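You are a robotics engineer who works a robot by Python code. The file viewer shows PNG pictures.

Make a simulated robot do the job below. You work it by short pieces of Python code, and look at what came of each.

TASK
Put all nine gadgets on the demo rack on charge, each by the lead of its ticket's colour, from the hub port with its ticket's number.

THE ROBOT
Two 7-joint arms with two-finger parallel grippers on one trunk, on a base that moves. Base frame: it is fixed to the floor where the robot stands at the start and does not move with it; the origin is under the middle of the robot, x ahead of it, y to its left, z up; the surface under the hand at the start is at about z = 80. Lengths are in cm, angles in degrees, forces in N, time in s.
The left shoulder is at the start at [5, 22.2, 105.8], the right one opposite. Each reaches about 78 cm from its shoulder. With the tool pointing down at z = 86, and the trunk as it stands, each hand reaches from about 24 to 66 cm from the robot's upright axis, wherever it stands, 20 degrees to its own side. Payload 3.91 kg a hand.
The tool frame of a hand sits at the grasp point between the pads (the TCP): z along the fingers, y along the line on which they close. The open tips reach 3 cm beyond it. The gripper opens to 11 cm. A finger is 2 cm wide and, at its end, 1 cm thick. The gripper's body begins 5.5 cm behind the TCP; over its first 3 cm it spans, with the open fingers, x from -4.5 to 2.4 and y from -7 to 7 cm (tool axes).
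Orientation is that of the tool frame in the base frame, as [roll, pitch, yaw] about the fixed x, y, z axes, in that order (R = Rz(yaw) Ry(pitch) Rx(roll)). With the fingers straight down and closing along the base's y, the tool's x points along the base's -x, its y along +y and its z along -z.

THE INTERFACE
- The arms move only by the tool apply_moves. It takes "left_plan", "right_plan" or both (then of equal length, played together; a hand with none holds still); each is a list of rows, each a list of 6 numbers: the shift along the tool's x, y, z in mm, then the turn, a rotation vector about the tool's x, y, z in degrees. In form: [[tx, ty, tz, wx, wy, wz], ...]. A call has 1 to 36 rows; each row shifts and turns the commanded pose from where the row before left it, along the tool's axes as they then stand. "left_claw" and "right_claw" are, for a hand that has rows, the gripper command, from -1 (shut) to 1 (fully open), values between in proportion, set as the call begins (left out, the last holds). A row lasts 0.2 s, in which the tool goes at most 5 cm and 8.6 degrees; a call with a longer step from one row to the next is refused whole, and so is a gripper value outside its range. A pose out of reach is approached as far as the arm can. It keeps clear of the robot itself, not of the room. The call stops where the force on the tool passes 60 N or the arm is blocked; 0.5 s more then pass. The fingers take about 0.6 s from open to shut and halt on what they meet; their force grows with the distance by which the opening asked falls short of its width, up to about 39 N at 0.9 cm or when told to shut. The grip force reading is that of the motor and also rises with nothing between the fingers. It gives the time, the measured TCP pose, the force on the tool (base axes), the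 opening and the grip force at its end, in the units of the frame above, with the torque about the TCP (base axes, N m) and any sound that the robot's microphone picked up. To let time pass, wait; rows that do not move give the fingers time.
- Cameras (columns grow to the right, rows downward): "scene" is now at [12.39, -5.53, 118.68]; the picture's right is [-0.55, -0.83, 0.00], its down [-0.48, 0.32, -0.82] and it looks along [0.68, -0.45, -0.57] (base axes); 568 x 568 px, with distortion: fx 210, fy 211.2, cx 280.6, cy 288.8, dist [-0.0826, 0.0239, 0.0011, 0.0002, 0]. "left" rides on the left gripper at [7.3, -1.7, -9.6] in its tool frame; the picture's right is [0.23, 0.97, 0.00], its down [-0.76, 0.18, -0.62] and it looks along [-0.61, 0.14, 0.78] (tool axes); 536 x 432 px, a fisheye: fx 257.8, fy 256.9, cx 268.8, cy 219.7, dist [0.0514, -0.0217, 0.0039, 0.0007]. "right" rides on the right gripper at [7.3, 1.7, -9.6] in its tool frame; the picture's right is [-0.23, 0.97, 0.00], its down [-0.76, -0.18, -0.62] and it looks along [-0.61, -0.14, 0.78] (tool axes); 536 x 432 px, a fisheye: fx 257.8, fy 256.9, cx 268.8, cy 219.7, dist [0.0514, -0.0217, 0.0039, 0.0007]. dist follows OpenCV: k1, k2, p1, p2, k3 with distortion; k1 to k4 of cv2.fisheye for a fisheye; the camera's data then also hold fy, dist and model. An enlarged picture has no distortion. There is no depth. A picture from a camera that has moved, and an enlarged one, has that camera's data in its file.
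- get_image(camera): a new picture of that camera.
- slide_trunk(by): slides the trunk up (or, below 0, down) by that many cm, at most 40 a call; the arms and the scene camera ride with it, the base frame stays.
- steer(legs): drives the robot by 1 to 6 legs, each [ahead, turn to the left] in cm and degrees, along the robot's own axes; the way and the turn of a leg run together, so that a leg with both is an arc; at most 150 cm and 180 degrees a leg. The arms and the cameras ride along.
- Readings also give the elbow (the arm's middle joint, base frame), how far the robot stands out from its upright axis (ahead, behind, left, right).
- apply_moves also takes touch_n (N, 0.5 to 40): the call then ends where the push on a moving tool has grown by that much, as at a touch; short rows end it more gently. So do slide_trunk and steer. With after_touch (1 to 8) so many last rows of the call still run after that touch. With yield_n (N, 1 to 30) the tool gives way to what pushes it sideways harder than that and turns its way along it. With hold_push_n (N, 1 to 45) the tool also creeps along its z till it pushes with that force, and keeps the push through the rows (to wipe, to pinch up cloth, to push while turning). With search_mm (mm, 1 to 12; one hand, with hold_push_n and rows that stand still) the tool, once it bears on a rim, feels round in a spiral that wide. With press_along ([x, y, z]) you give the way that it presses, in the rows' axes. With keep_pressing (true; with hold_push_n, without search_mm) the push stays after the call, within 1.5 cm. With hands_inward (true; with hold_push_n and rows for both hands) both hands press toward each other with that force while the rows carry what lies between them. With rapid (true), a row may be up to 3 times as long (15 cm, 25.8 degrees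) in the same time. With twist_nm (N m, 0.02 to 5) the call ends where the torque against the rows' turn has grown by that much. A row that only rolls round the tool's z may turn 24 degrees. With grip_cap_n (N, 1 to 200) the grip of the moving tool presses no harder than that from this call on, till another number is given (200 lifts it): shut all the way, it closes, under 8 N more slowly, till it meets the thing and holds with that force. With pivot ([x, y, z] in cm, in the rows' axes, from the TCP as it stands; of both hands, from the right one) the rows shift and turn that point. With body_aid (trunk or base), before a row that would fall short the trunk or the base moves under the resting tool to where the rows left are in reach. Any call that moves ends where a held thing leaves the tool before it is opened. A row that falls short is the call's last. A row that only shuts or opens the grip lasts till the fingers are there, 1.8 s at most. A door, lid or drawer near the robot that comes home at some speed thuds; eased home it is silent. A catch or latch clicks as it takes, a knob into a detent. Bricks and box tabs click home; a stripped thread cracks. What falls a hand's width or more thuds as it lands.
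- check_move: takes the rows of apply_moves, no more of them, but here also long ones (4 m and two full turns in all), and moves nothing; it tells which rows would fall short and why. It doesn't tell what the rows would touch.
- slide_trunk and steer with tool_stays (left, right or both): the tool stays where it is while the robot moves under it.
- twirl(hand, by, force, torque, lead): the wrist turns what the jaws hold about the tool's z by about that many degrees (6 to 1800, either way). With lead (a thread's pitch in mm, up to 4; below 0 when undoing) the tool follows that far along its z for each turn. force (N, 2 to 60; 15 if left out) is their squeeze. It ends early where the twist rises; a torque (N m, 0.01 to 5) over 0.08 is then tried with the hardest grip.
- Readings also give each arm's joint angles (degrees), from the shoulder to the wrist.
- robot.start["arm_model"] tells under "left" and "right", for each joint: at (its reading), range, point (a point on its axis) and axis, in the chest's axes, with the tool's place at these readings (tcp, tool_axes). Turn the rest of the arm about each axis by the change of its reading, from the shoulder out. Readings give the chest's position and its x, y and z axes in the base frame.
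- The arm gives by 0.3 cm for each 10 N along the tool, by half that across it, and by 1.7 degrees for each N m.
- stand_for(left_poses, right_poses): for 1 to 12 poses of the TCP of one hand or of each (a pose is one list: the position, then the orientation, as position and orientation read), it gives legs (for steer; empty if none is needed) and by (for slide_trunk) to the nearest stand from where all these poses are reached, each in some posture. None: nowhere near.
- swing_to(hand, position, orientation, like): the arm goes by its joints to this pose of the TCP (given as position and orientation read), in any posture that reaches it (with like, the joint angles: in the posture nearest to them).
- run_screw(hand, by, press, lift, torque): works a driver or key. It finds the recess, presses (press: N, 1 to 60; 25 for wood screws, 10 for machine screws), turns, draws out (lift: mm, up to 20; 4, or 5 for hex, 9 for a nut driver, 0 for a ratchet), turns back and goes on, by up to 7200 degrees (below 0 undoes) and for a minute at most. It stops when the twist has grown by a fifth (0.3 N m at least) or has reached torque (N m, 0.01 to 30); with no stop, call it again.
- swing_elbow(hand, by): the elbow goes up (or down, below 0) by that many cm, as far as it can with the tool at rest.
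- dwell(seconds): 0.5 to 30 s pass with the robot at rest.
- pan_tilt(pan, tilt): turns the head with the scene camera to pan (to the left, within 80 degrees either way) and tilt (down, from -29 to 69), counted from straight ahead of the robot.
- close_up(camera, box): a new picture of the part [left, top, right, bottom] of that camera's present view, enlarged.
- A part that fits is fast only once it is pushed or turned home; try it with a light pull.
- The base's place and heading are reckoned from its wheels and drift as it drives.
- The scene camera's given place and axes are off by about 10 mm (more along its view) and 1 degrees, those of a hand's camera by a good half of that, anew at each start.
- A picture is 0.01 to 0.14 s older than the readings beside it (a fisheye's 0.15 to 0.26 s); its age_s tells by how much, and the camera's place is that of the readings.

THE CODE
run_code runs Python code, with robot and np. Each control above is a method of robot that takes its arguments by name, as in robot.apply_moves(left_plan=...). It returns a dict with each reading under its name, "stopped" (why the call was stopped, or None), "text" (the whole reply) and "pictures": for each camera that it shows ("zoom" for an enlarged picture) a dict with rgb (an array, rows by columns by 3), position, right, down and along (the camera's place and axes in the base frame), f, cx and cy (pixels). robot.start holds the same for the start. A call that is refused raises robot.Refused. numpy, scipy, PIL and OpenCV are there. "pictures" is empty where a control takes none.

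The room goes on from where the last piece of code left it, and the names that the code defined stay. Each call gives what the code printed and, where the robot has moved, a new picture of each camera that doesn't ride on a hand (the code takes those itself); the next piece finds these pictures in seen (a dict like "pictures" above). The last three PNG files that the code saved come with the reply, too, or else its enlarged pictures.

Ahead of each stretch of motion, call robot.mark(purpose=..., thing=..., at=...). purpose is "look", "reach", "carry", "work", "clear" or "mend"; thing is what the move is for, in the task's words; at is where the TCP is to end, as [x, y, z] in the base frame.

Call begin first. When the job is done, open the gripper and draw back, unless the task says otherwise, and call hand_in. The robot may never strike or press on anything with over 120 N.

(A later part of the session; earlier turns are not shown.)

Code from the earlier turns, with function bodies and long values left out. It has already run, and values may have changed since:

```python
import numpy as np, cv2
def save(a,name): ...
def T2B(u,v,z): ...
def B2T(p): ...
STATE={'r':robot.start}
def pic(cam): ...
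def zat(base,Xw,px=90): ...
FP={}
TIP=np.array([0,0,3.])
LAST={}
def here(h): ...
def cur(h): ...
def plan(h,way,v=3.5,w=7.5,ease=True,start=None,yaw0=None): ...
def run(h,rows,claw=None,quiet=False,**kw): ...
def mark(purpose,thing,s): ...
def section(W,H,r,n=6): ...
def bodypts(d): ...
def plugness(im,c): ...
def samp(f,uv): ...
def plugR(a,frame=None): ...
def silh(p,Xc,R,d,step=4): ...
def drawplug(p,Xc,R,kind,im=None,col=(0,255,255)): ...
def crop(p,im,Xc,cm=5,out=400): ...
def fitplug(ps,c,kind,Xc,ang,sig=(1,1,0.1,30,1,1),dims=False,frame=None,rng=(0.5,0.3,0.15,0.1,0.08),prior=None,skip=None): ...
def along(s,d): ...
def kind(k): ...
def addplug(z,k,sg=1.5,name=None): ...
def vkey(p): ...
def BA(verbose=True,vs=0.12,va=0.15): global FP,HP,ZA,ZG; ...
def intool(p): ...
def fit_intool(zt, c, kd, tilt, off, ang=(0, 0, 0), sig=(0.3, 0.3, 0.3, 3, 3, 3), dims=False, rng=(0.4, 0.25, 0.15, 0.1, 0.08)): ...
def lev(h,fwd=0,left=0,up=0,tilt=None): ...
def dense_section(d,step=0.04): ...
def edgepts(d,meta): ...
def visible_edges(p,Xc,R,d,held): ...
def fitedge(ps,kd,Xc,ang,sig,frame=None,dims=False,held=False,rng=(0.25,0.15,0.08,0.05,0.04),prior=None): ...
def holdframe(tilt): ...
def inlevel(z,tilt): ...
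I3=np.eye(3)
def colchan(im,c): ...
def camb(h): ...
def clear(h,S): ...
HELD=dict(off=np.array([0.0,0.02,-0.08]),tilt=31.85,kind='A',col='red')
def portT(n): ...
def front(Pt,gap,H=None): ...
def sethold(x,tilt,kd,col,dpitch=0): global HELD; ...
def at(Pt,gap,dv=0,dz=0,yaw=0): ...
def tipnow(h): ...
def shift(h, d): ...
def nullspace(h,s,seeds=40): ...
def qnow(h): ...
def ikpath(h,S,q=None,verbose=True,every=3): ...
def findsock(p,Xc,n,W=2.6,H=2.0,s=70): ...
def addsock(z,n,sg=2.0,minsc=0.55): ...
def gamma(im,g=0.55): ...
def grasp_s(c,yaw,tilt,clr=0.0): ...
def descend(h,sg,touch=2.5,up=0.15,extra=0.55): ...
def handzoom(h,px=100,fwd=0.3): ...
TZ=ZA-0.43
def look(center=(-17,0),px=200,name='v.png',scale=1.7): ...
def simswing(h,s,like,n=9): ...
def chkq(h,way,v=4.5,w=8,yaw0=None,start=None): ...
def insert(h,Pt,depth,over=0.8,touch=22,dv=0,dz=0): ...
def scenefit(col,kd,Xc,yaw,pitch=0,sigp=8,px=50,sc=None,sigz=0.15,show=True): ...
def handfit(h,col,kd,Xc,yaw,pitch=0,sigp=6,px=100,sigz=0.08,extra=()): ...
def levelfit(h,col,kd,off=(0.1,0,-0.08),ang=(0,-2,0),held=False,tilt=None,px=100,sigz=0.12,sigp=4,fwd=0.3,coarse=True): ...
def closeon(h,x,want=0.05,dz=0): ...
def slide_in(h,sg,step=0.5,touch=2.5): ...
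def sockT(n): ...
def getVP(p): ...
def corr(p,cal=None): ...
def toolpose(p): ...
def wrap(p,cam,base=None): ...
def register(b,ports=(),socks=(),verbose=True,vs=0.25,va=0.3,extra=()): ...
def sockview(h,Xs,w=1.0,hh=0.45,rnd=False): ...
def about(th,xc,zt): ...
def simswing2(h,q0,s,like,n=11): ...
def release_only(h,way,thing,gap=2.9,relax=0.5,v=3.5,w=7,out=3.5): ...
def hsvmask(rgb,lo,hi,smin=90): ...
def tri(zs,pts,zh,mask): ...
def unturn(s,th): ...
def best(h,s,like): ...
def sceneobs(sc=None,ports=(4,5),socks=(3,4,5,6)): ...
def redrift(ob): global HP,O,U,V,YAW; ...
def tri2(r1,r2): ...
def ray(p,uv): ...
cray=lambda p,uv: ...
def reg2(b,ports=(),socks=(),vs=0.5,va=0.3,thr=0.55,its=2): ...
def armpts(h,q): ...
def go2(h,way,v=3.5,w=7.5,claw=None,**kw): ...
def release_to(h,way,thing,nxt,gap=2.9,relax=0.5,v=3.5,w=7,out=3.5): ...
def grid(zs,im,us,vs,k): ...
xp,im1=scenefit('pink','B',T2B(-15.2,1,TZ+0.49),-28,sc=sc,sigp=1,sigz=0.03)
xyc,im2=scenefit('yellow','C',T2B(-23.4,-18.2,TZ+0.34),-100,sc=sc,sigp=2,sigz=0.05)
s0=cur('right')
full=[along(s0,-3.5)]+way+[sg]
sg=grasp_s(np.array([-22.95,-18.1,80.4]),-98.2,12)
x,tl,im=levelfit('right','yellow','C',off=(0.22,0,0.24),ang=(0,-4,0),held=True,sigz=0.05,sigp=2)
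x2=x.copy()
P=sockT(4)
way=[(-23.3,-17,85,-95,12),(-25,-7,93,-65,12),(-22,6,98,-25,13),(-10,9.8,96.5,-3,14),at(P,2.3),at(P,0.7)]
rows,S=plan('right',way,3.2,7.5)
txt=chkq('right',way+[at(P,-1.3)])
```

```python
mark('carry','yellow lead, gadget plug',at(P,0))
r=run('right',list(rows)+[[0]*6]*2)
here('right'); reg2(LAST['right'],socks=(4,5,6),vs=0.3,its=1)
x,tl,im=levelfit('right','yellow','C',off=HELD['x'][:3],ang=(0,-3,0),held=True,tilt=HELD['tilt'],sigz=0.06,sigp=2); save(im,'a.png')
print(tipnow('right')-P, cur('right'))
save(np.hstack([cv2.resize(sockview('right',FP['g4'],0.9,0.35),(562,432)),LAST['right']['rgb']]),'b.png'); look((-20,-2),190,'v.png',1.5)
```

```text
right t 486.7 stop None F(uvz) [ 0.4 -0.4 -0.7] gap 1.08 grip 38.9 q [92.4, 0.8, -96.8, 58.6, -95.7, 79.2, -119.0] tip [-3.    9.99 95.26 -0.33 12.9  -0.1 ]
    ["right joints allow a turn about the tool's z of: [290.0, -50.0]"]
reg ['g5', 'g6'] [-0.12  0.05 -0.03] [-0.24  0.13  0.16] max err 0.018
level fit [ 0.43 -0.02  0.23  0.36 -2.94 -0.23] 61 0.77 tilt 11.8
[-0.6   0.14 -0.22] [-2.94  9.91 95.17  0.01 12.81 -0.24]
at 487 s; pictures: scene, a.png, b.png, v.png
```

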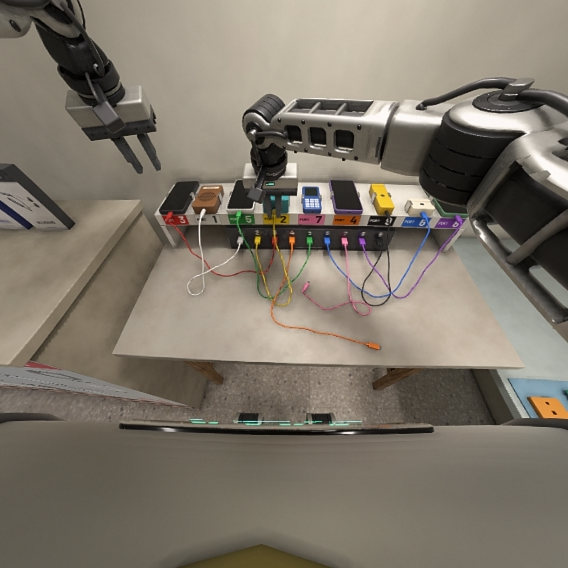

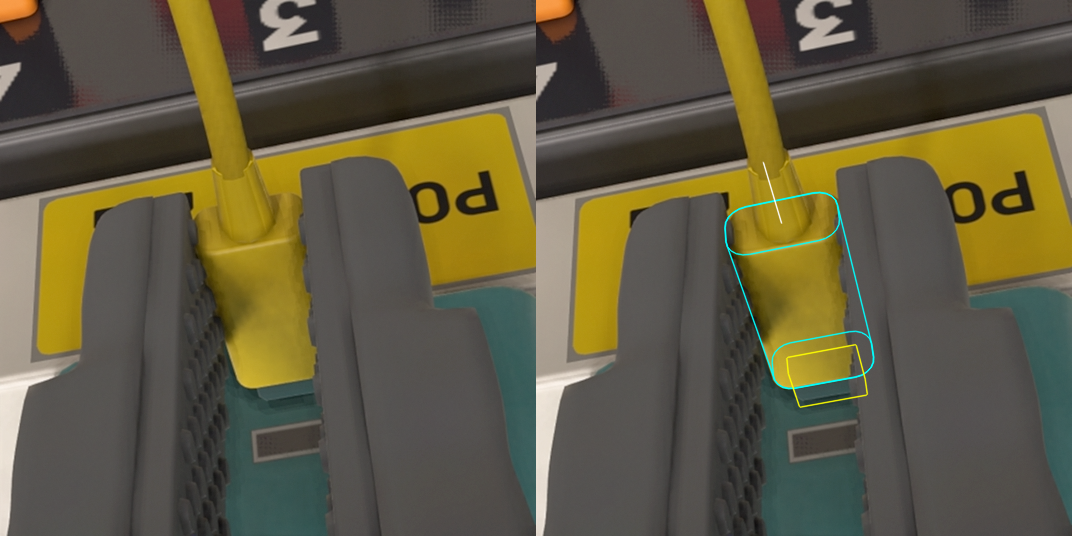

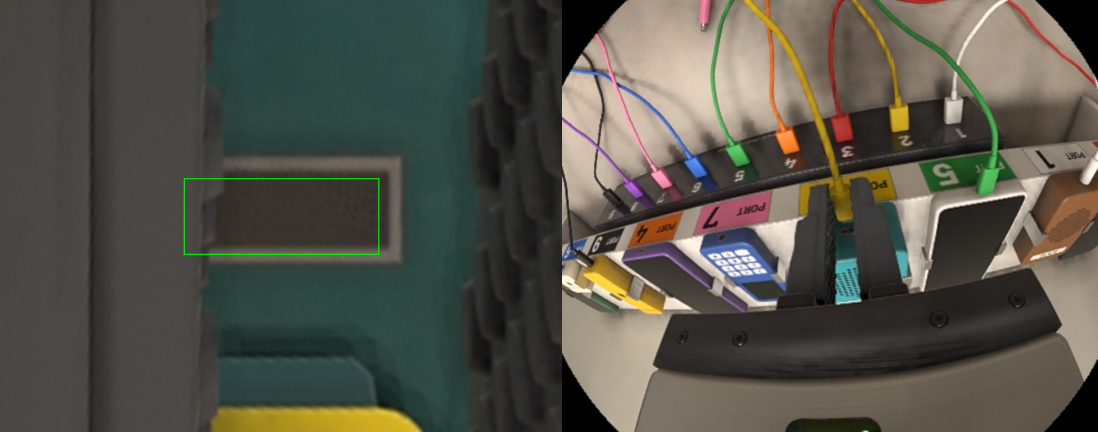

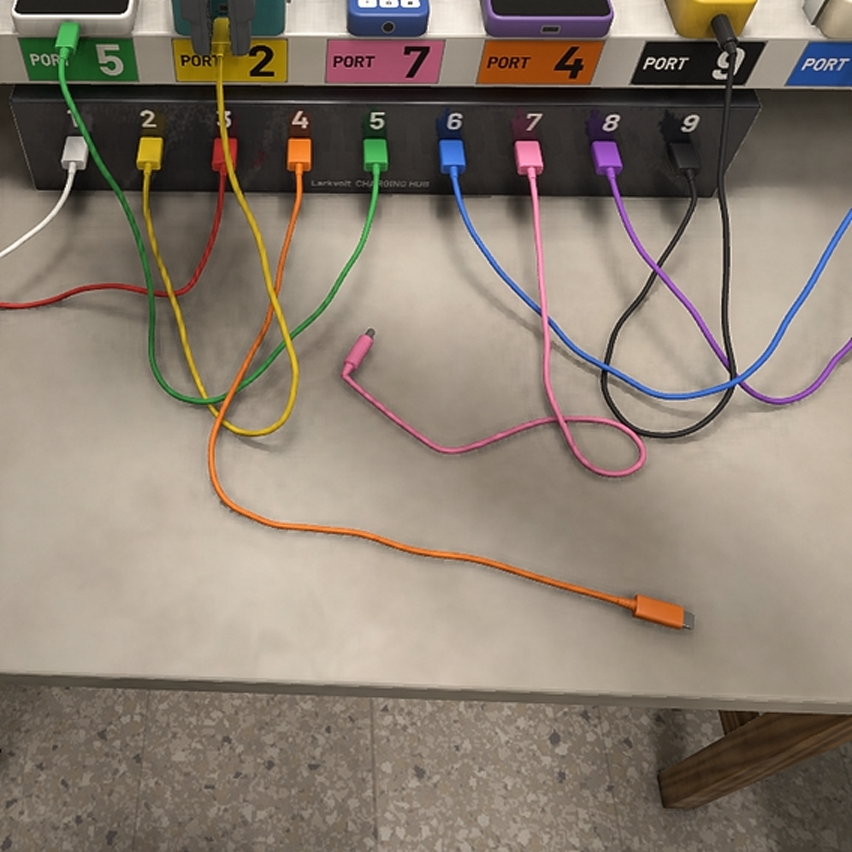

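```python
x2=x.copy(); x2[:6]=[0.4,0.0,0.26,0.1,-2.9,-0.2]; sethold(x2,tl,'C','yellow',dpitch=0.8); print(tipnow('right')-P); mark('work','yellow lead, gadget plug',at(P,-0.68))
r=insert('right',P,0.68,over=0.65,touch=20,dv=-0.04,dz=0.02)
here('right'); x,tl,im=levelfit('right','yellow','C',off=HELD['x'][:3],ang=(0,-2,0),held=True,tilt=HELD['tilt']); save(im,'a.png')
sc=pic('scene'); xp,im1=scenefit('pink','B',xp[:3],-28,sc=sc,sigp=1,sigz=0.03); save(im1,'b.png')
```

```text
[-0.66  0.12 -0.19]
right t 489.3 stop None F(uvz) [-13.3  -3.   -0.7] gap 1.08 grip 38.6 q [91.9, -0.9, -96.3, 53.0, -95.2, 78.7, -123.1] tip [-1.46  9.81 95.47 -0.16 12.9   0.19]
    ["right joints allow a turn about the tool's z of: [300.0, -50.0]", 'heard: snap']
   torque [0.06, 0.34, -0.08] tip-port (unregistered) [ 0.57 -0.01 -0.06]
level fit [ 0.37 -0.01  0.29  0.31 -3.51 -0.41] 60 0.72 tilt 11.8
pink B [-14.63   1.24  80.56] [-27.91  -0.97  -0.85] 133 0.14
at 489 s; pictures: scene, a.png, b.png
```

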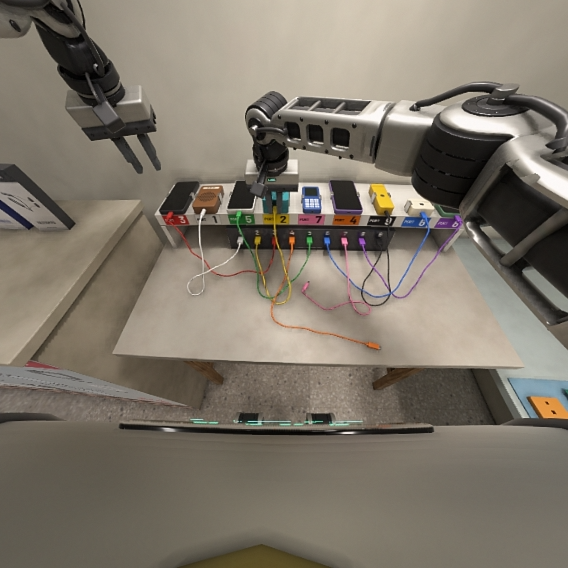

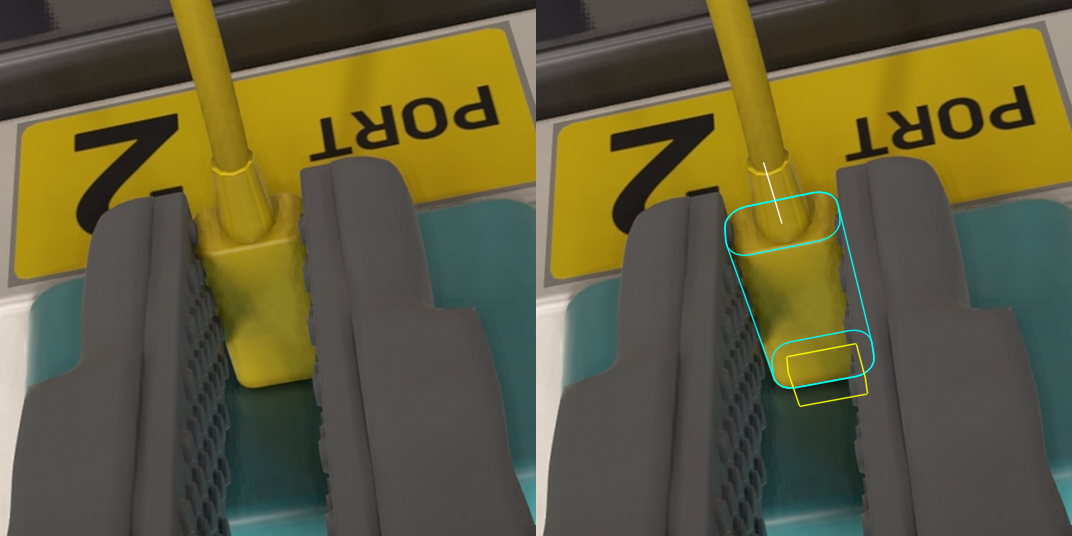

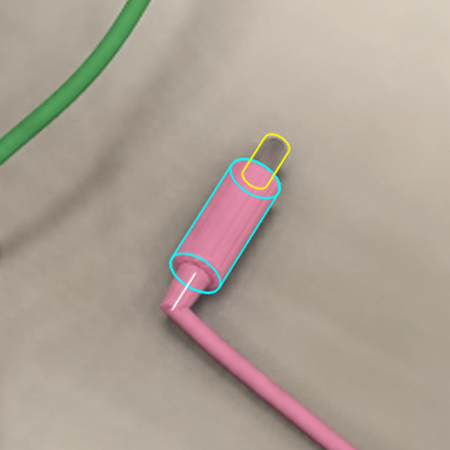

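```python
sg=grasp_s(B2T(xp[:3]),-28,10); way=[(-9,6,99,-8,12),(-15,-2,94,-22,10),(-16.3,-1.3,86,-28,10),along(sg,-2.2)]
s0=cur('right'); full=[along(s0,-3.5)]+way+[sg]; rows,S=plan('right',full,3.2,7); clear('right',S); ikpath('right',S)
r=release_to('right',way,'yellow lead, gadget plug','pink lead, gadget plug',gap=2.4,relax=0.5,v=3.2)
here('right'); x,im=handfit('right','pink','B',xp[:3],-28,0,sigp=2); save(np.hstack([im[:432],LAST['right']['rgb']]),'a.png'); print(cur('right'))
```

```text
body max u -8.7, body/camera min z 88.2, tips min z 80.06
  [-2. 10. 97.  0. 13.] [  94.   -1.  -96.   54.  -94.   80. -123.] e0.0 elb [-24. -13. 120.] wr [ -7.  10. 118.]
  [-8.  7. 99. -7. 12.] [ 100.   11.  -99.   79.  -91.   82. -103.] e0.0 elb [-25. -19. 123.] wr [-13.   7. 121.]
  [-13.  -0.  97. -17.  10.] [ 101.   24. -103.  100.  -92.   81.  -86.] e0.0 elb [-26. -26. 123.] wr [-17.   1. 118.]
  [-16.  -2.  89. -27.  10.] [  91.   27. -106.  105. -102.   78.  -71.] e0.0 elb [-26. -27. 118.] wr [-19.   0. 111.]
  [-15.   1.  82. -28.  10.] [  81.   19. -106.   93. -110.   75.  -70.] e0.0 elb [-25. -23. 113.] wr [-18.   3. 103.]
  [-15.   1.  80. -28.  10.] [  79.   19. -106.   91. -112.   74.  -71.] e0.0 elb [-26. -23. 112.] wr [-18.   3. 102.]
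body max u -9.1, body/camera min z 90.4, tips min z 82.23
right t 494.0 stop None F(uvz) [-0.5  0.3 -0.3] gap 2.36 grip 0.1 q [81.6, 19.5, -105.4, 94.5, -110.1, 75.5, -69.5] tip [-14.86   1.51  82.6  -28.3   10.4    0.59]
    ["right joints allow a turn about the tool's z of: [280.0, -100.0]"]
pink B [-14.57   1.33  80.67] [-29.05  -6.39  -2.45] 122 0.24
[-14.71   1.47  82.45 -28.32  10.34   0.73]
at 494 s; pictures: scene, a.png
```

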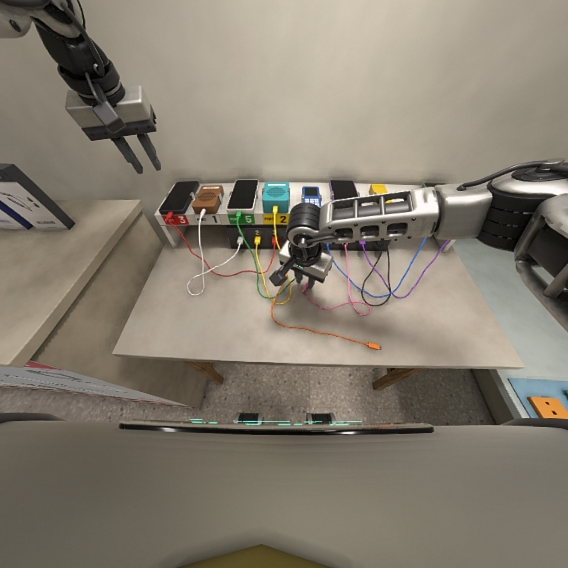

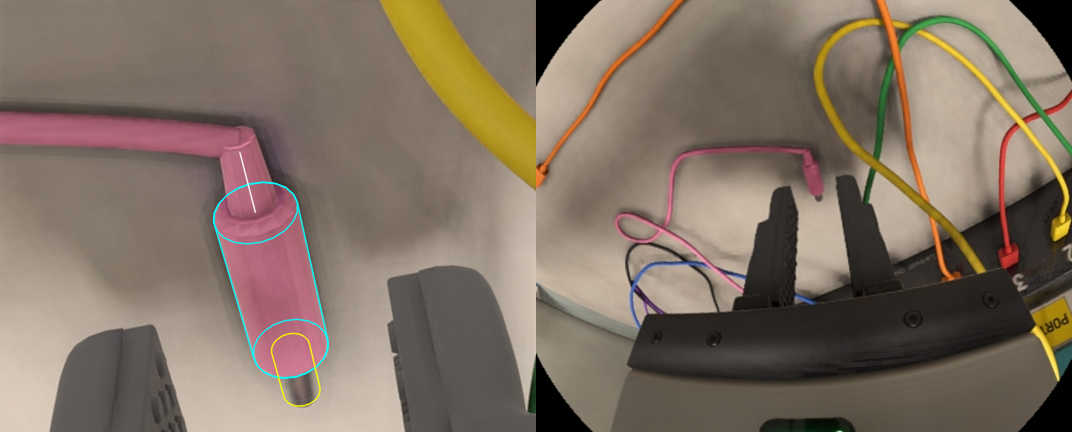

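```python
sg=grasp_s(np.array([-14.55,1.28,80.56]),-28.6,10)
r=descend('right',sg)
x,tl,im=levelfit('right','pink','B',off=(0.15,0,0.3),ang=(0,-2,0),sigp=2,sigz=0.08); save(np.hstack([im[:432],LAST['right']['rgb']]),'a.png'); print(cur('right'))
```

```text
right t 497.3 stop None F(uvz) [-0.9 -0.3 -0.1] gap 2.36 grip 0.1 q [79.3, 18.5, -106.6, 91.3, -111.3, 73.8, -70.6] tip [-14.39   1.31  80.3  -28.34  10.2   -0.2 ]
    ["right joints allow a turn about the tool's z of: [280.0, -100.0]", 'a touch in row 11; it went on from row 12']
level fit [-0.09  0.02  0.44 -0.77 -5.52  0.05] 122 0.38 tilt 10.1
[-14.37   1.2   80.3  -28.43  10.11  -0.04]
at 497 s; pictures: scene, a.png
```

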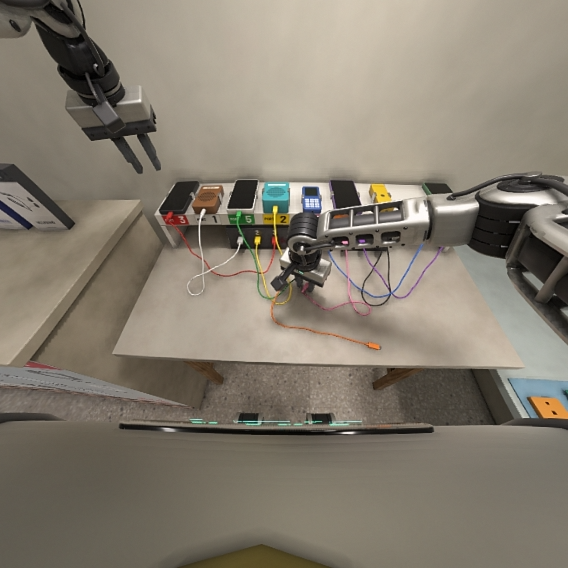

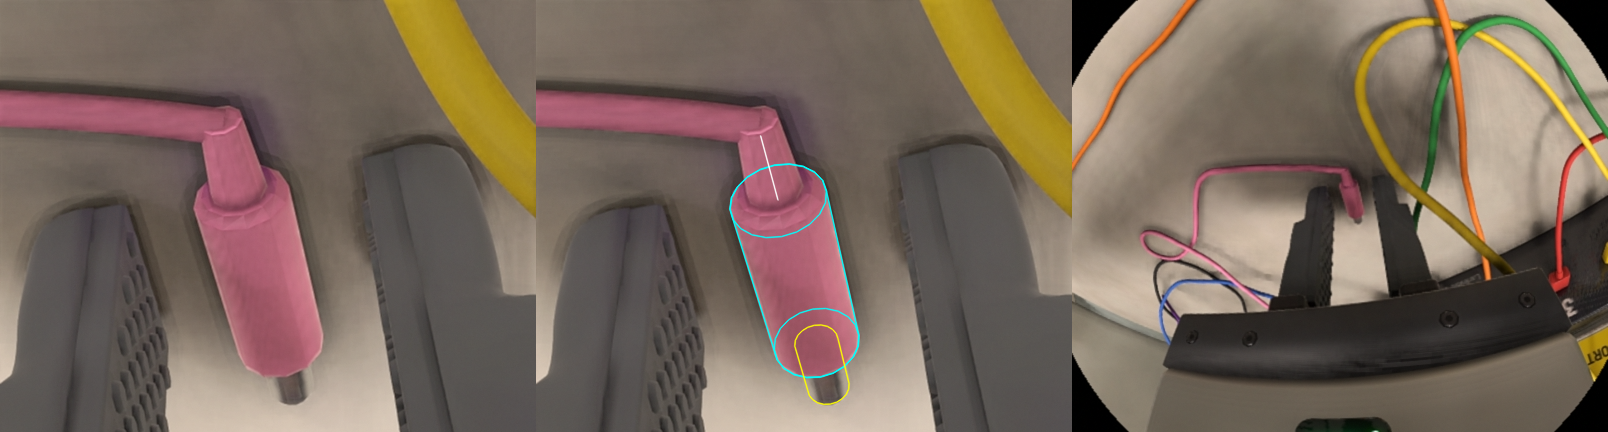

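```python
x[:3]=[0.02,0.02,0.32]; r=closeon('right',x,want=0.22)
x,tl,im=levelfit('right','pink','B',off=(0.2,0,0.3),ang=(0,-2,0),held=True,sigz=0.03,sigp=0.8); save(im,'a.png')
x2=x.copy(); x2[3]=0; x2[5]=0; x2[4]=-1; sethold(x2,tl,'B','pink'); P=sockT(5); print(P)
way=[(-14.8,0.3,84,-26,10),(-12,-0.5,91.5,-10,10),(-7,0,94.2,-1,10),at(P,2.2),at(P,0.7)]
rows,S=plan('right',way,2.5,7); clear('right',S); txt=chkq('right',way+[at(P,-1.5)]); print(txt,len(rows))
if 'every row' in txt and 0.75<STATE['r']['right_finger_gap']<0.95:
    mark('carry','pink lead, gadget plug',at(P,0))
    r=run('right',list(rows)+[[0]*6]*2)
    here('right'); reg2(LAST['right'],socks=(5,6),vs=0.25,its=1)
    z,s=handzoom('right',100,0.3); q=inlevel(z,HELD['tilt']); g=gamma(z['rgb'],0.8); save(np.hstack([g,drawplug(q,x2[:3],plugR(x2[3:6],I3),'B',g)]),'b.png')
    print(tipnow('right')-P, cur('right'))
    sc=pic('scene'); t,R=toolpose(LAST['right']); zs=zat(sc,t+R@np.array([0,0,3.]),25)
    Xc=t+R@(TIP+holdframe(HELD['tilt'])@HELD['x'][:3]); im=drawplug(zs,Xc,R@HELD['R'],'B',gamma(zs['rgb'],0.6))
    save(np.hstack([cv2.resize(sockview('right',FP['g5'],0.3,0.3,rnd=True),(562,432)),LAST['right']['rgb'],cv2.resize(im,(432,432))]),'c.png')
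```

```text
right t 498.0 stop None F(uvz) [-0.6 -0.6  1.5] gap 0.87 grip 38.9 q [79.3, 18.4, -106.6, 91.6, -111.4, 73.9, -70.2] tip [-14.75   1.23  80.28 -28.34  10.2   -0.2 ]
    ["right joints allow a turn about the tool's z of: [270.0, -100.0]"]
level fit [ 0.27  0.04  0.3  -0.11 -2.12 -0.03] 15 0.44 tilt 10.1
[-0.02 -0.   94.28]
body max u -8.5, body/camera min z 89.3, tips min z 81.18
every row is in reach 11
right t 500.9 stop None F(uvz) [-0.  -0.2 -0.4] gap 0.87 grip 39.1 q [91.6, 18.2, -97.0, 73.0, -95.8, 78.3, -122.3] tip [-3.23  0.06 93.9  -0.01 10.9  -0.  ]
    ["right joints allow a turn about the tool's z of: [300.0, -50.0]"]
reg ['g6'] [ 0.05 -0.    0.07] [-0.03 -0.03  0.01] max err 0.001
[-0.69  0.07 -0.08] [-3.07  0.04 93.91 -0.   10.83  0.1 ]
at 501 s; pictures: scene, a.png, b.png, c.png
```

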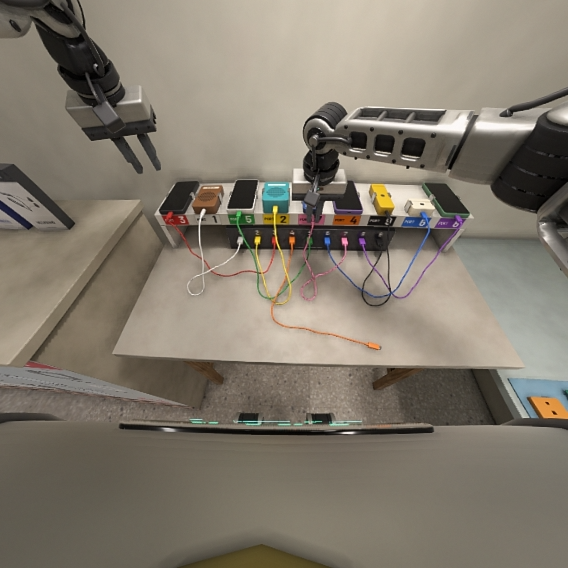

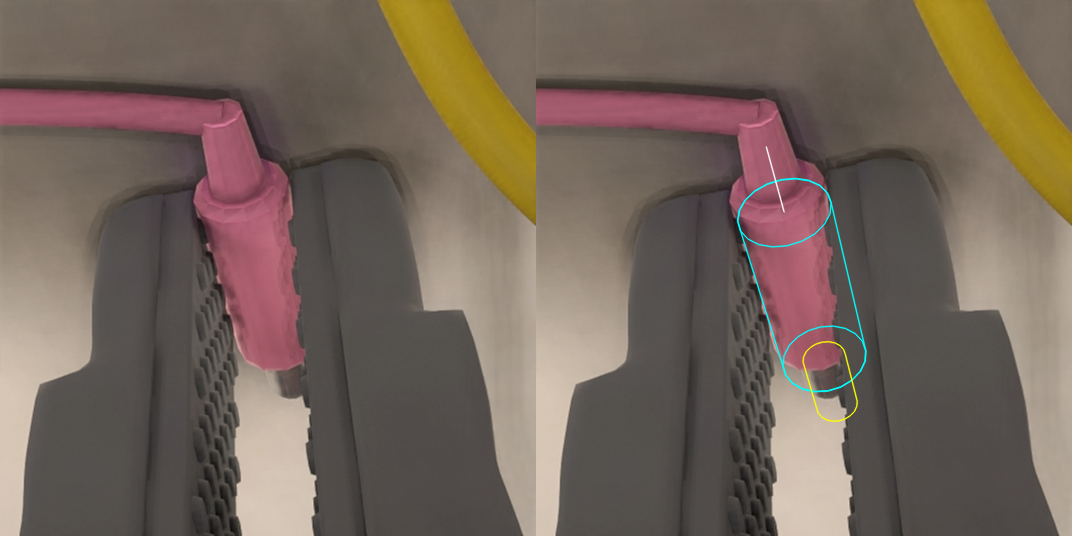

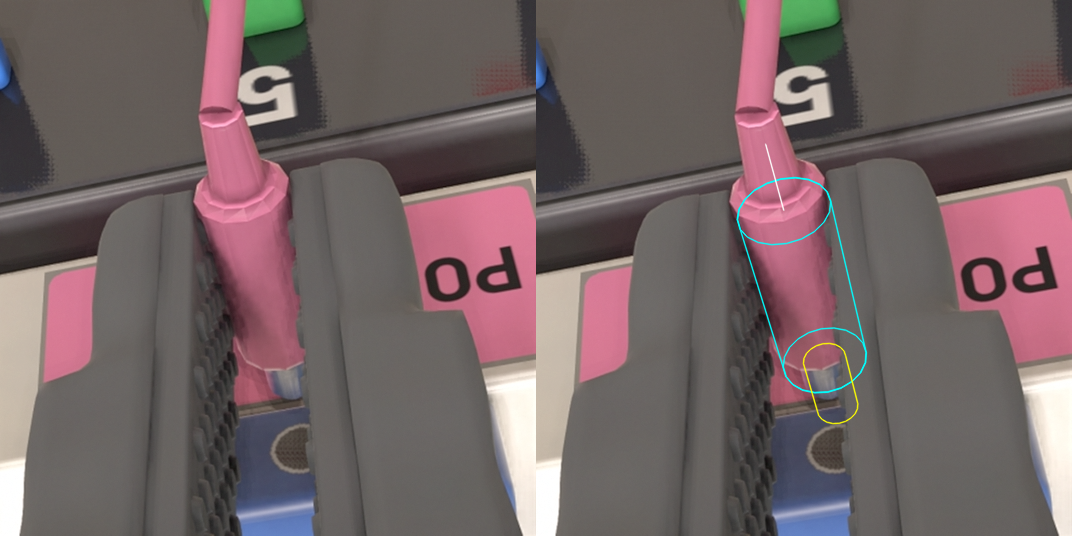

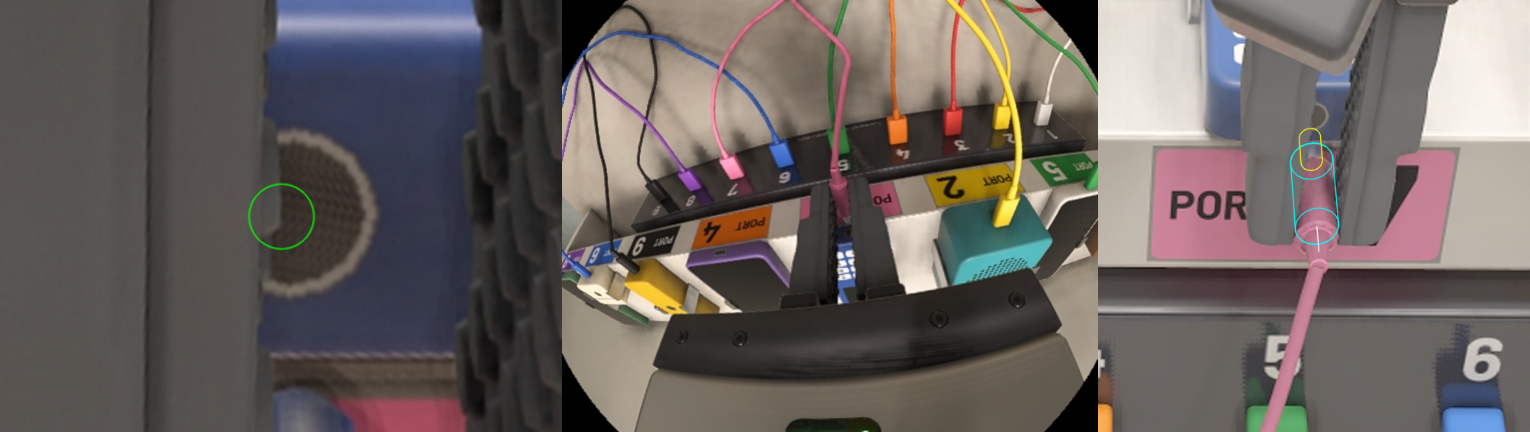

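```python
x,tl,im=levelfit('right','pink','B',off=(0.0,0,0.27),ang=(0,-3,0),held=True,tilt=HELD['tilt'],sigz=0.03,sigp=1.5); save(im,'a.png')
```

```text
level fit [-0.04  0.01  0.25 -0.44 -3.27  0.05] 52 0.7 tilt 10.1
at 501 s; pictures: a.png
```

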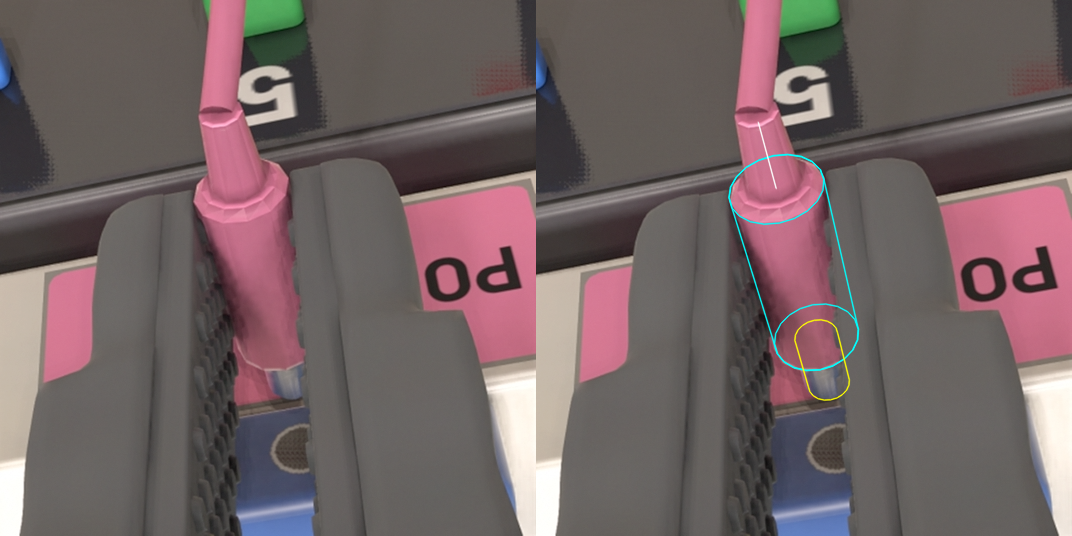

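```python
x2=x.copy(); x2[:6]=[-0.05,0.0,0.27,-0.2,-2.5,0]; sethold(x2,tl,'B','pink',dpitch=1.7); print(tipnow('right')-P); mark('work','pink lead, gadget plug',at(P,-0.9))
r=insert('right',P,0.9,over=0.65,touch=20,dv=-0.05,dz=0.02)
here('right'); z,s=handzoom('right',100,0.3); q=inlevel(z,HELD['tilt']); g=gamma(z['rgb'],0.8); save(np.hstack([g,drawplug(q,x2[:3],plugR(x2[3:6],I3),'B',g)]),'a.png')
sc=pic('scene'); xoc,im3=scenefit('orange','C',T2B(-31.2,-14,TZ+0.34),-105,sc=sc,sigp=2,sigz=0.05); save(im3,'b.png'); look((-20,-2),190,'v.png',1.5)
```

```text
[-1.01  0.03 -0.17]
right t 503.7 stop None F(uvz) [-12.7  -2.   -0.4] gap 0.87 grip 39.0 q [91.1, 14.7, -96.5, 64.1, -94.3, 78.9, -128.0] tip [-1.23 -0.1  94.26  0.06 10.1  -0.2 ]
    ["right joints allow a turn about the tool's z of: [300.0, -40.0]", 'heard: snap']
   torque [0.03, 0.31, -0.04] tip-port (unregistered) [ 1.05 -0.08  0.14]
orange C [-31.14 -14.2   80.41] [-104.58   -1.58    3.14] 165 0.51
at 504 s; pictures: scene, a.png, b.png, v.png
```

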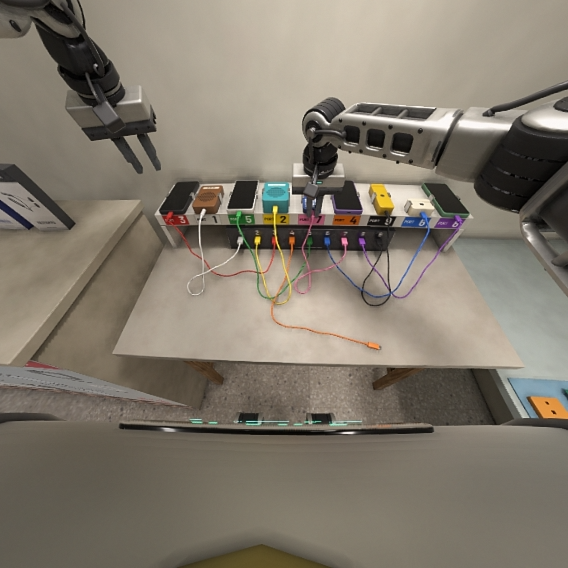

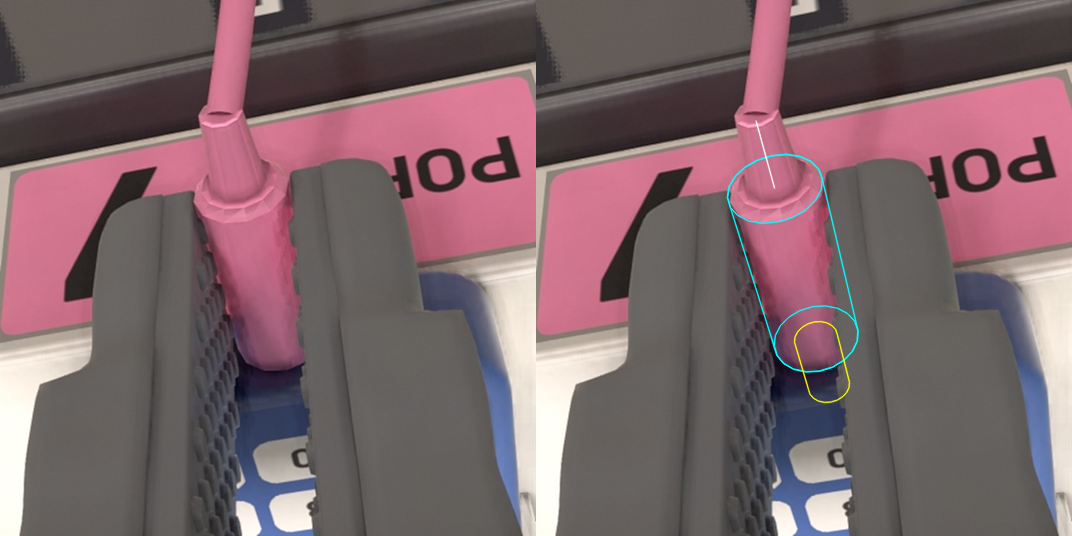

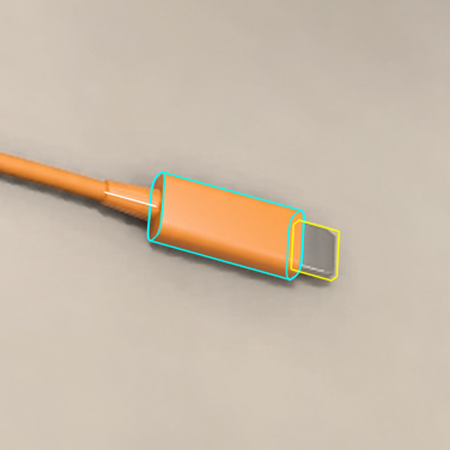

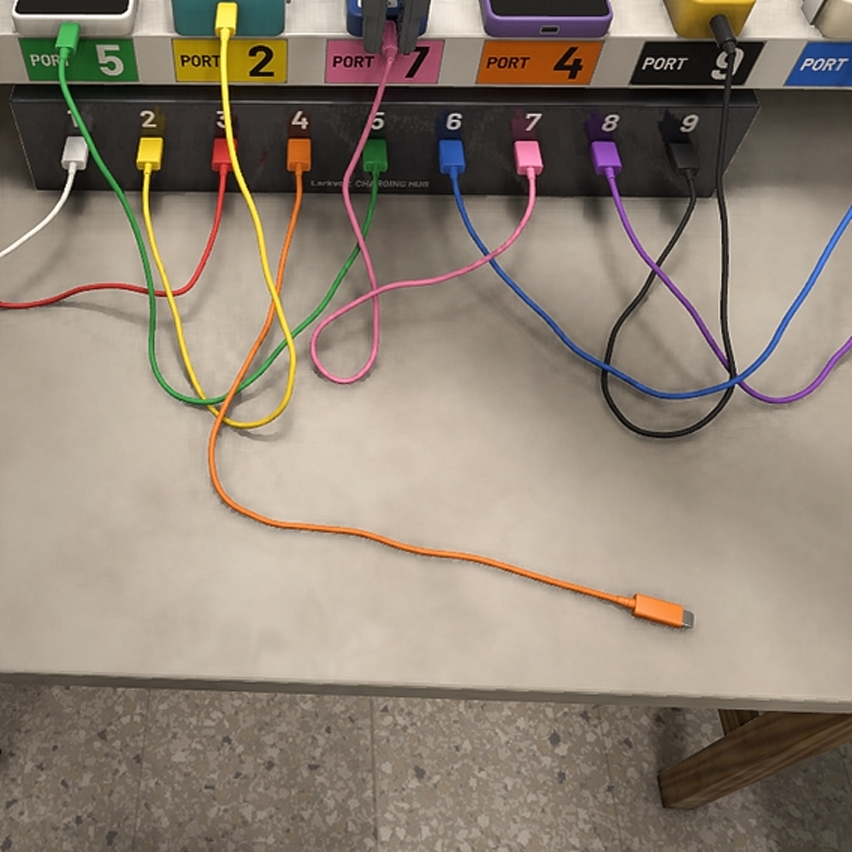

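```python
sg=grasp_s(B2T(xoc[:3]),-104.5,10); way=[(-10,-2,98.5,-12,10),(-22,-9,95,-58,10),along(sg,-7),along(sg,-3)]
s0=cur('right'); full=[along(s0,-3.5)]+way+[sg]; rows,S=plan('right',full,3.5,7.5); clear('right',S); ikpath('right',S)
r=release_to('right',way,'pink lead, gadget plug','orange lead, gadget plug',gap=2.8,relax=0.5,w=7.5)
here('right'); x,im=handfit('right','orange','C',xoc[:3],-104.5,0,sigp=2); save(np.hstack([im[:432],LAST['right']['rgb']]),'a.png'); print(cur('right'))
```

```text
body max u -21.9, body/camera min z 88.2, tips min z 80.06
  [-1. -0. 96.  0. 10.] [  93.   15.  -97.   64.  -93.   80. -128.] e0.0 elb [-25. -21. 119.] wr [ -5.   0. 118.]
  [ -9.  -2.  98. -10.  10.] [ 100.   26.  -99.   91.  -91.   83. -102.] e0.0 elb [-26. -26. 122.] wr [-13.  -1. 120.]
  [-16.  -5.  97. -32.  10.] [ 103.   34. -103.  110.  -91.   84.  -71.] e0.0 elb [-28. -30. 123.] wr [-20.  -3. 119.]
  [-21.  -9.  95. -54.  10.] [ 102.   40. -105.  120.  -93.   86.  -44.] e0.0 elb [-30. -33. 122.] wr [-23.  -5. 117.]
  [-25. -10.  93. -76.  10.] [  99.   43. -106.  128.  -94.   87.  -19.] e0.0 elb [-31. -35. 121.] wr [-26.  -7. 115.]
  [-29. -12.  90. -97.  10.] [  93.   47. -107.  133.  -98.   88.    5.] e0.0 elb [-32. -36. 119.] wr [-29.  -8. 112.]
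  [ -31.  -14.   82. -104.   10.] [  75.   51. -108.  130. -115.   84.   10.] e0.0 elb [-34. -37. 112.] wr [-30. -10. 104.]
  [ -31.  -14.   80. -104.   10.] [  71.   51. -107.  128. -118.   84.    9.] e0.0 elb [-34. -38. 111.] wr [-30. -10. 102.]
body max u -22.0, body/camera min z 91.1, tips min z 83.02
right t 509.4 stop None F(uvz) [ 0.5 -0.7  0.8] gap 2.77 grip 0.2 q [79.8, 49.8, -110.9, 131.1, -113.0, 83.6, 12.0] tip [ -31.09  -13.65   83.15 -104.3    10.4     0.59]
    ["right joints allow a turn about the tool's z of: [180.0, -190.0]"]
orange C [-31.04 -14.36  80.47] [-105.93   -0.94    0.56] 146 0.19
[ -31.05  -13.75   83.18 -104.41   10.21    0.63]
at 509 s; pictures: scene, a.png
```

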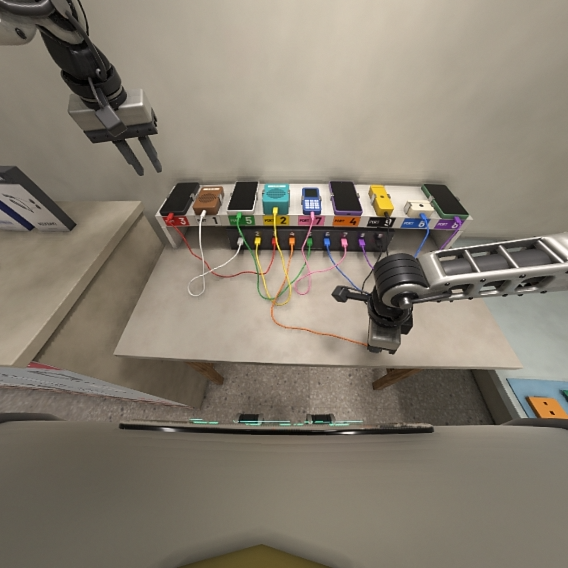

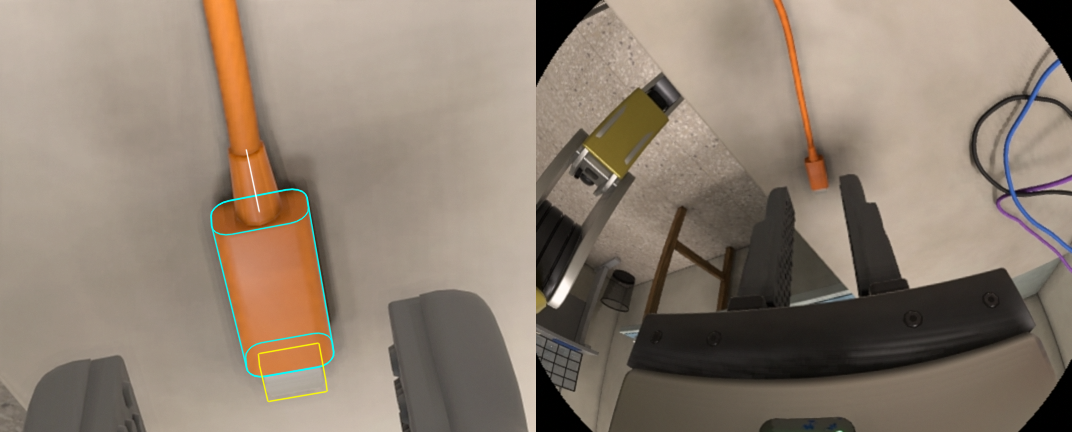

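```python
sg=grasp_s(np.array([-31.03,-14.22,80.4]),-105.8,10)
r=descend('right',sg)
x,tl,im=levelfit('right','orange','C',off=(0.15,0,0.12),ang=(0,-1,0),sigp=2); save(im,'a.png'); zz=cur('right')[2]; print(zz)
if abs(x[0]-0.15)<0.45 and abs(x[1])<0.35 and abs(x[3])<8 and x[2]>0.0 and zz<80.42:
    r=closeon('right',x,want=0.2)
    x,tl,im=levelfit('right','orange','C',off=(0.17,0,x[2]-0.06),ang=(0,-1,0),held=True,sigz=0.05,sigp=1.5); save(im,'b.png')
```

```text
right t 512.7 stop None F(uvz) [-0.7  0.2 -0.1] gap 2.77 grip 0.1 q [76.0, 50.0, -112.4, 127.6, -116.5, 80.3, 11.6] tip [ -31.08  -14.3    80.27 -105.94   10.1    -0.2 ]
    ["right joints allow a turn about the tool's z of: [170.0, -190.0]", 'a touch in row 11; it went on from row 13']
level fit [-0.05  0.01  0.18 -0.14 -1.7   0.04] 148 0.18 tilt 9.9
80.288965951341
right t 513.4 stop None F(uvz) [-0.2 -0.2  0.2] gap 1.08 grip 39.0 q [76.0, 49.5, -112.2, 127.4, -116.3, 80.4, 11.8] tip [ -31.    -13.99   80.35 -105.94   10.     -0.2 ]
    ["right joints allow a turn about the tool's z of: [170.0, -190.0]"]
level fit [ 0.14  0.    0.1  -0.01  0.02  0.64] 53 0.33 tilt 9.9
at 513 s; pictures: scene, a.png, b.png
```

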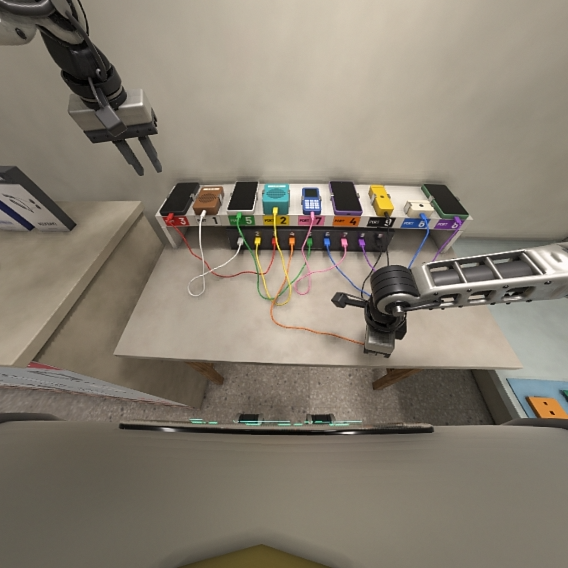

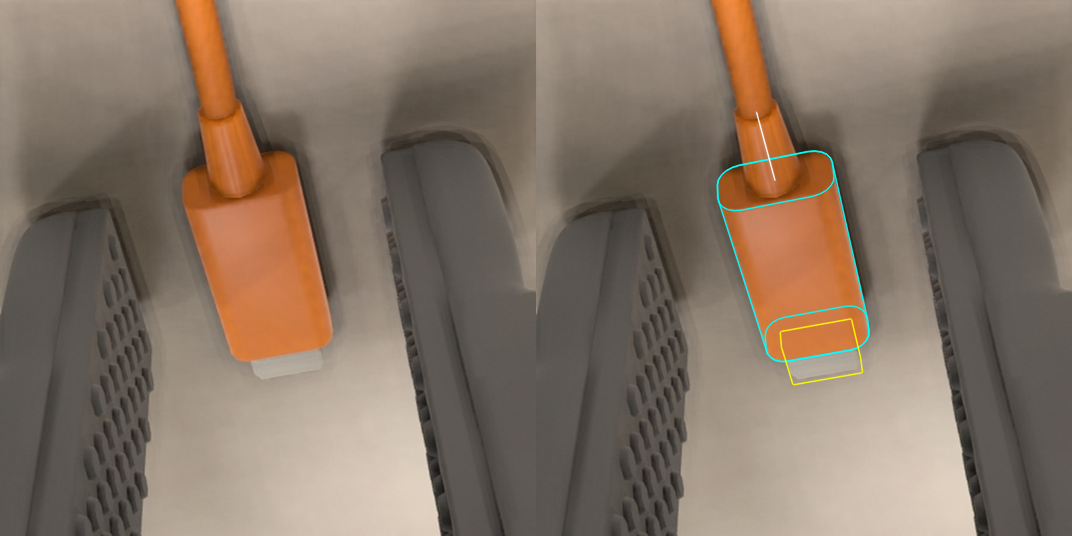

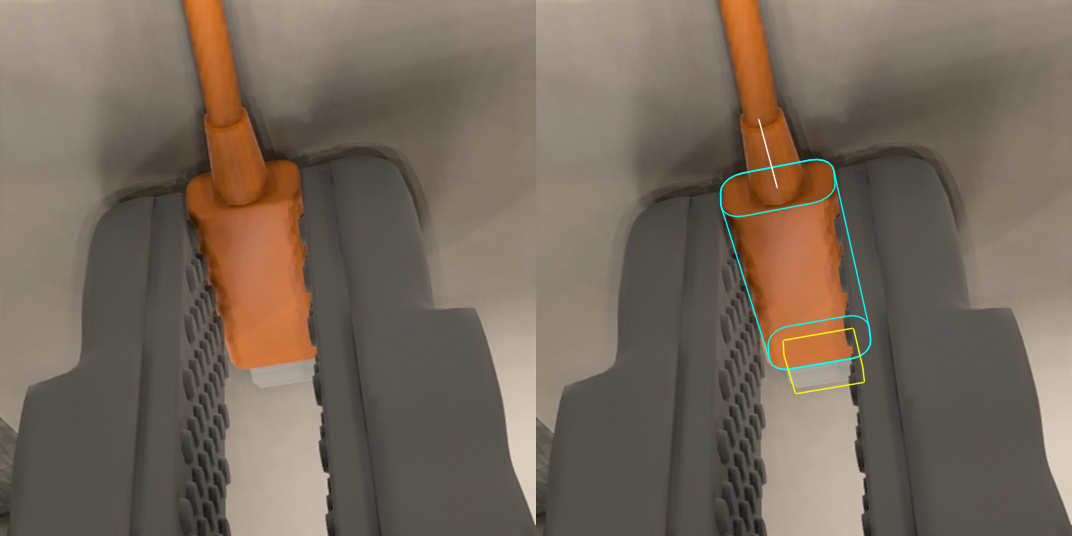

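```python
x2=x.copy(); x2[:6]=[0.11,0,0.13,0,0,0.3]; sethold(x2,tl,'C','orange'); P=sockT(6); print(P)
way=[(-30.5,-13.3,85,-97,10),(-23,-11,93,-50,10),(-10,-9.8,95.3,-6,10),at(P,2.3),at(P,0.7)]
rows,S=plan('right',way,3,7.5); clear('right',S); txt=chkq('right',way+[at(P,-1.4)]); print(txt,len(rows))
if 'every row' in txt:
    mark('carry','orange lead, gadget plug',at(P,0))
    r=run('right',list(rows)+[[0]*6]*2)
    here('right'); reg2(LAST['right'],socks=(6,),vs=0.25,its=1)
    x,tl,im=levelfit('right','orange','C',off=HELD['x'][:3],ang=(0,-1,0),held=True,tilt=HELD['tilt'],sigz=0.05,sigp=1.5); save(im,'a.png')
    print(tipnow('right')-P, cur('right'))
    sc=pic('scene'); t,R=toolpose(LAST['right']); zs=zat(sc,t+R@np.array([0,0,3.]),25)
    Xc=t+R@(TIP+holdframe(HELD['tilt'])@HELD['x'][:3]); im=drawplug(zs,Xc,R@HELD['R'],'C',gamma(zs['rgb'],0.6))
    save(np.hstack([cv2.resize(sockview('right',FP['g6'],0.9,0.35),(562,432)),LAST['right']['rgb'],cv2.resize(im,(432,432))]),'c.png')
```

```text
[-0.01 -9.79 94.19]
body max u -20.5, body/camera min z 89.7, tips min z 81.55
every row is in reach 18
right t 517.5 stop None F(uvz) [ 0.1  0.2 -0.4] gap 1.08 grip 38.9 q [91.5, 31.3, -98.1, 76.9, -94.3, 76.8, -131.7] tip [-2.46 -9.75 94.18  0.06  9.6  -0.2 ]
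    ["right joints allow a turn about the tool's z of: [300.0, -40.0]"]
reg [] [0. 0. 0.] [0. 0. 0.] max err -1.000
level fit [ 0.11  0.01  0.13 -0.31  0.03  0.69] 59 0.27 tilt 9.9
[-0.39  0.15 -0.06] [-2.39 -9.65 94.01 -0.01  9.52 -0.05]
at 518 s; pictures: scene, a.png, c.png
```

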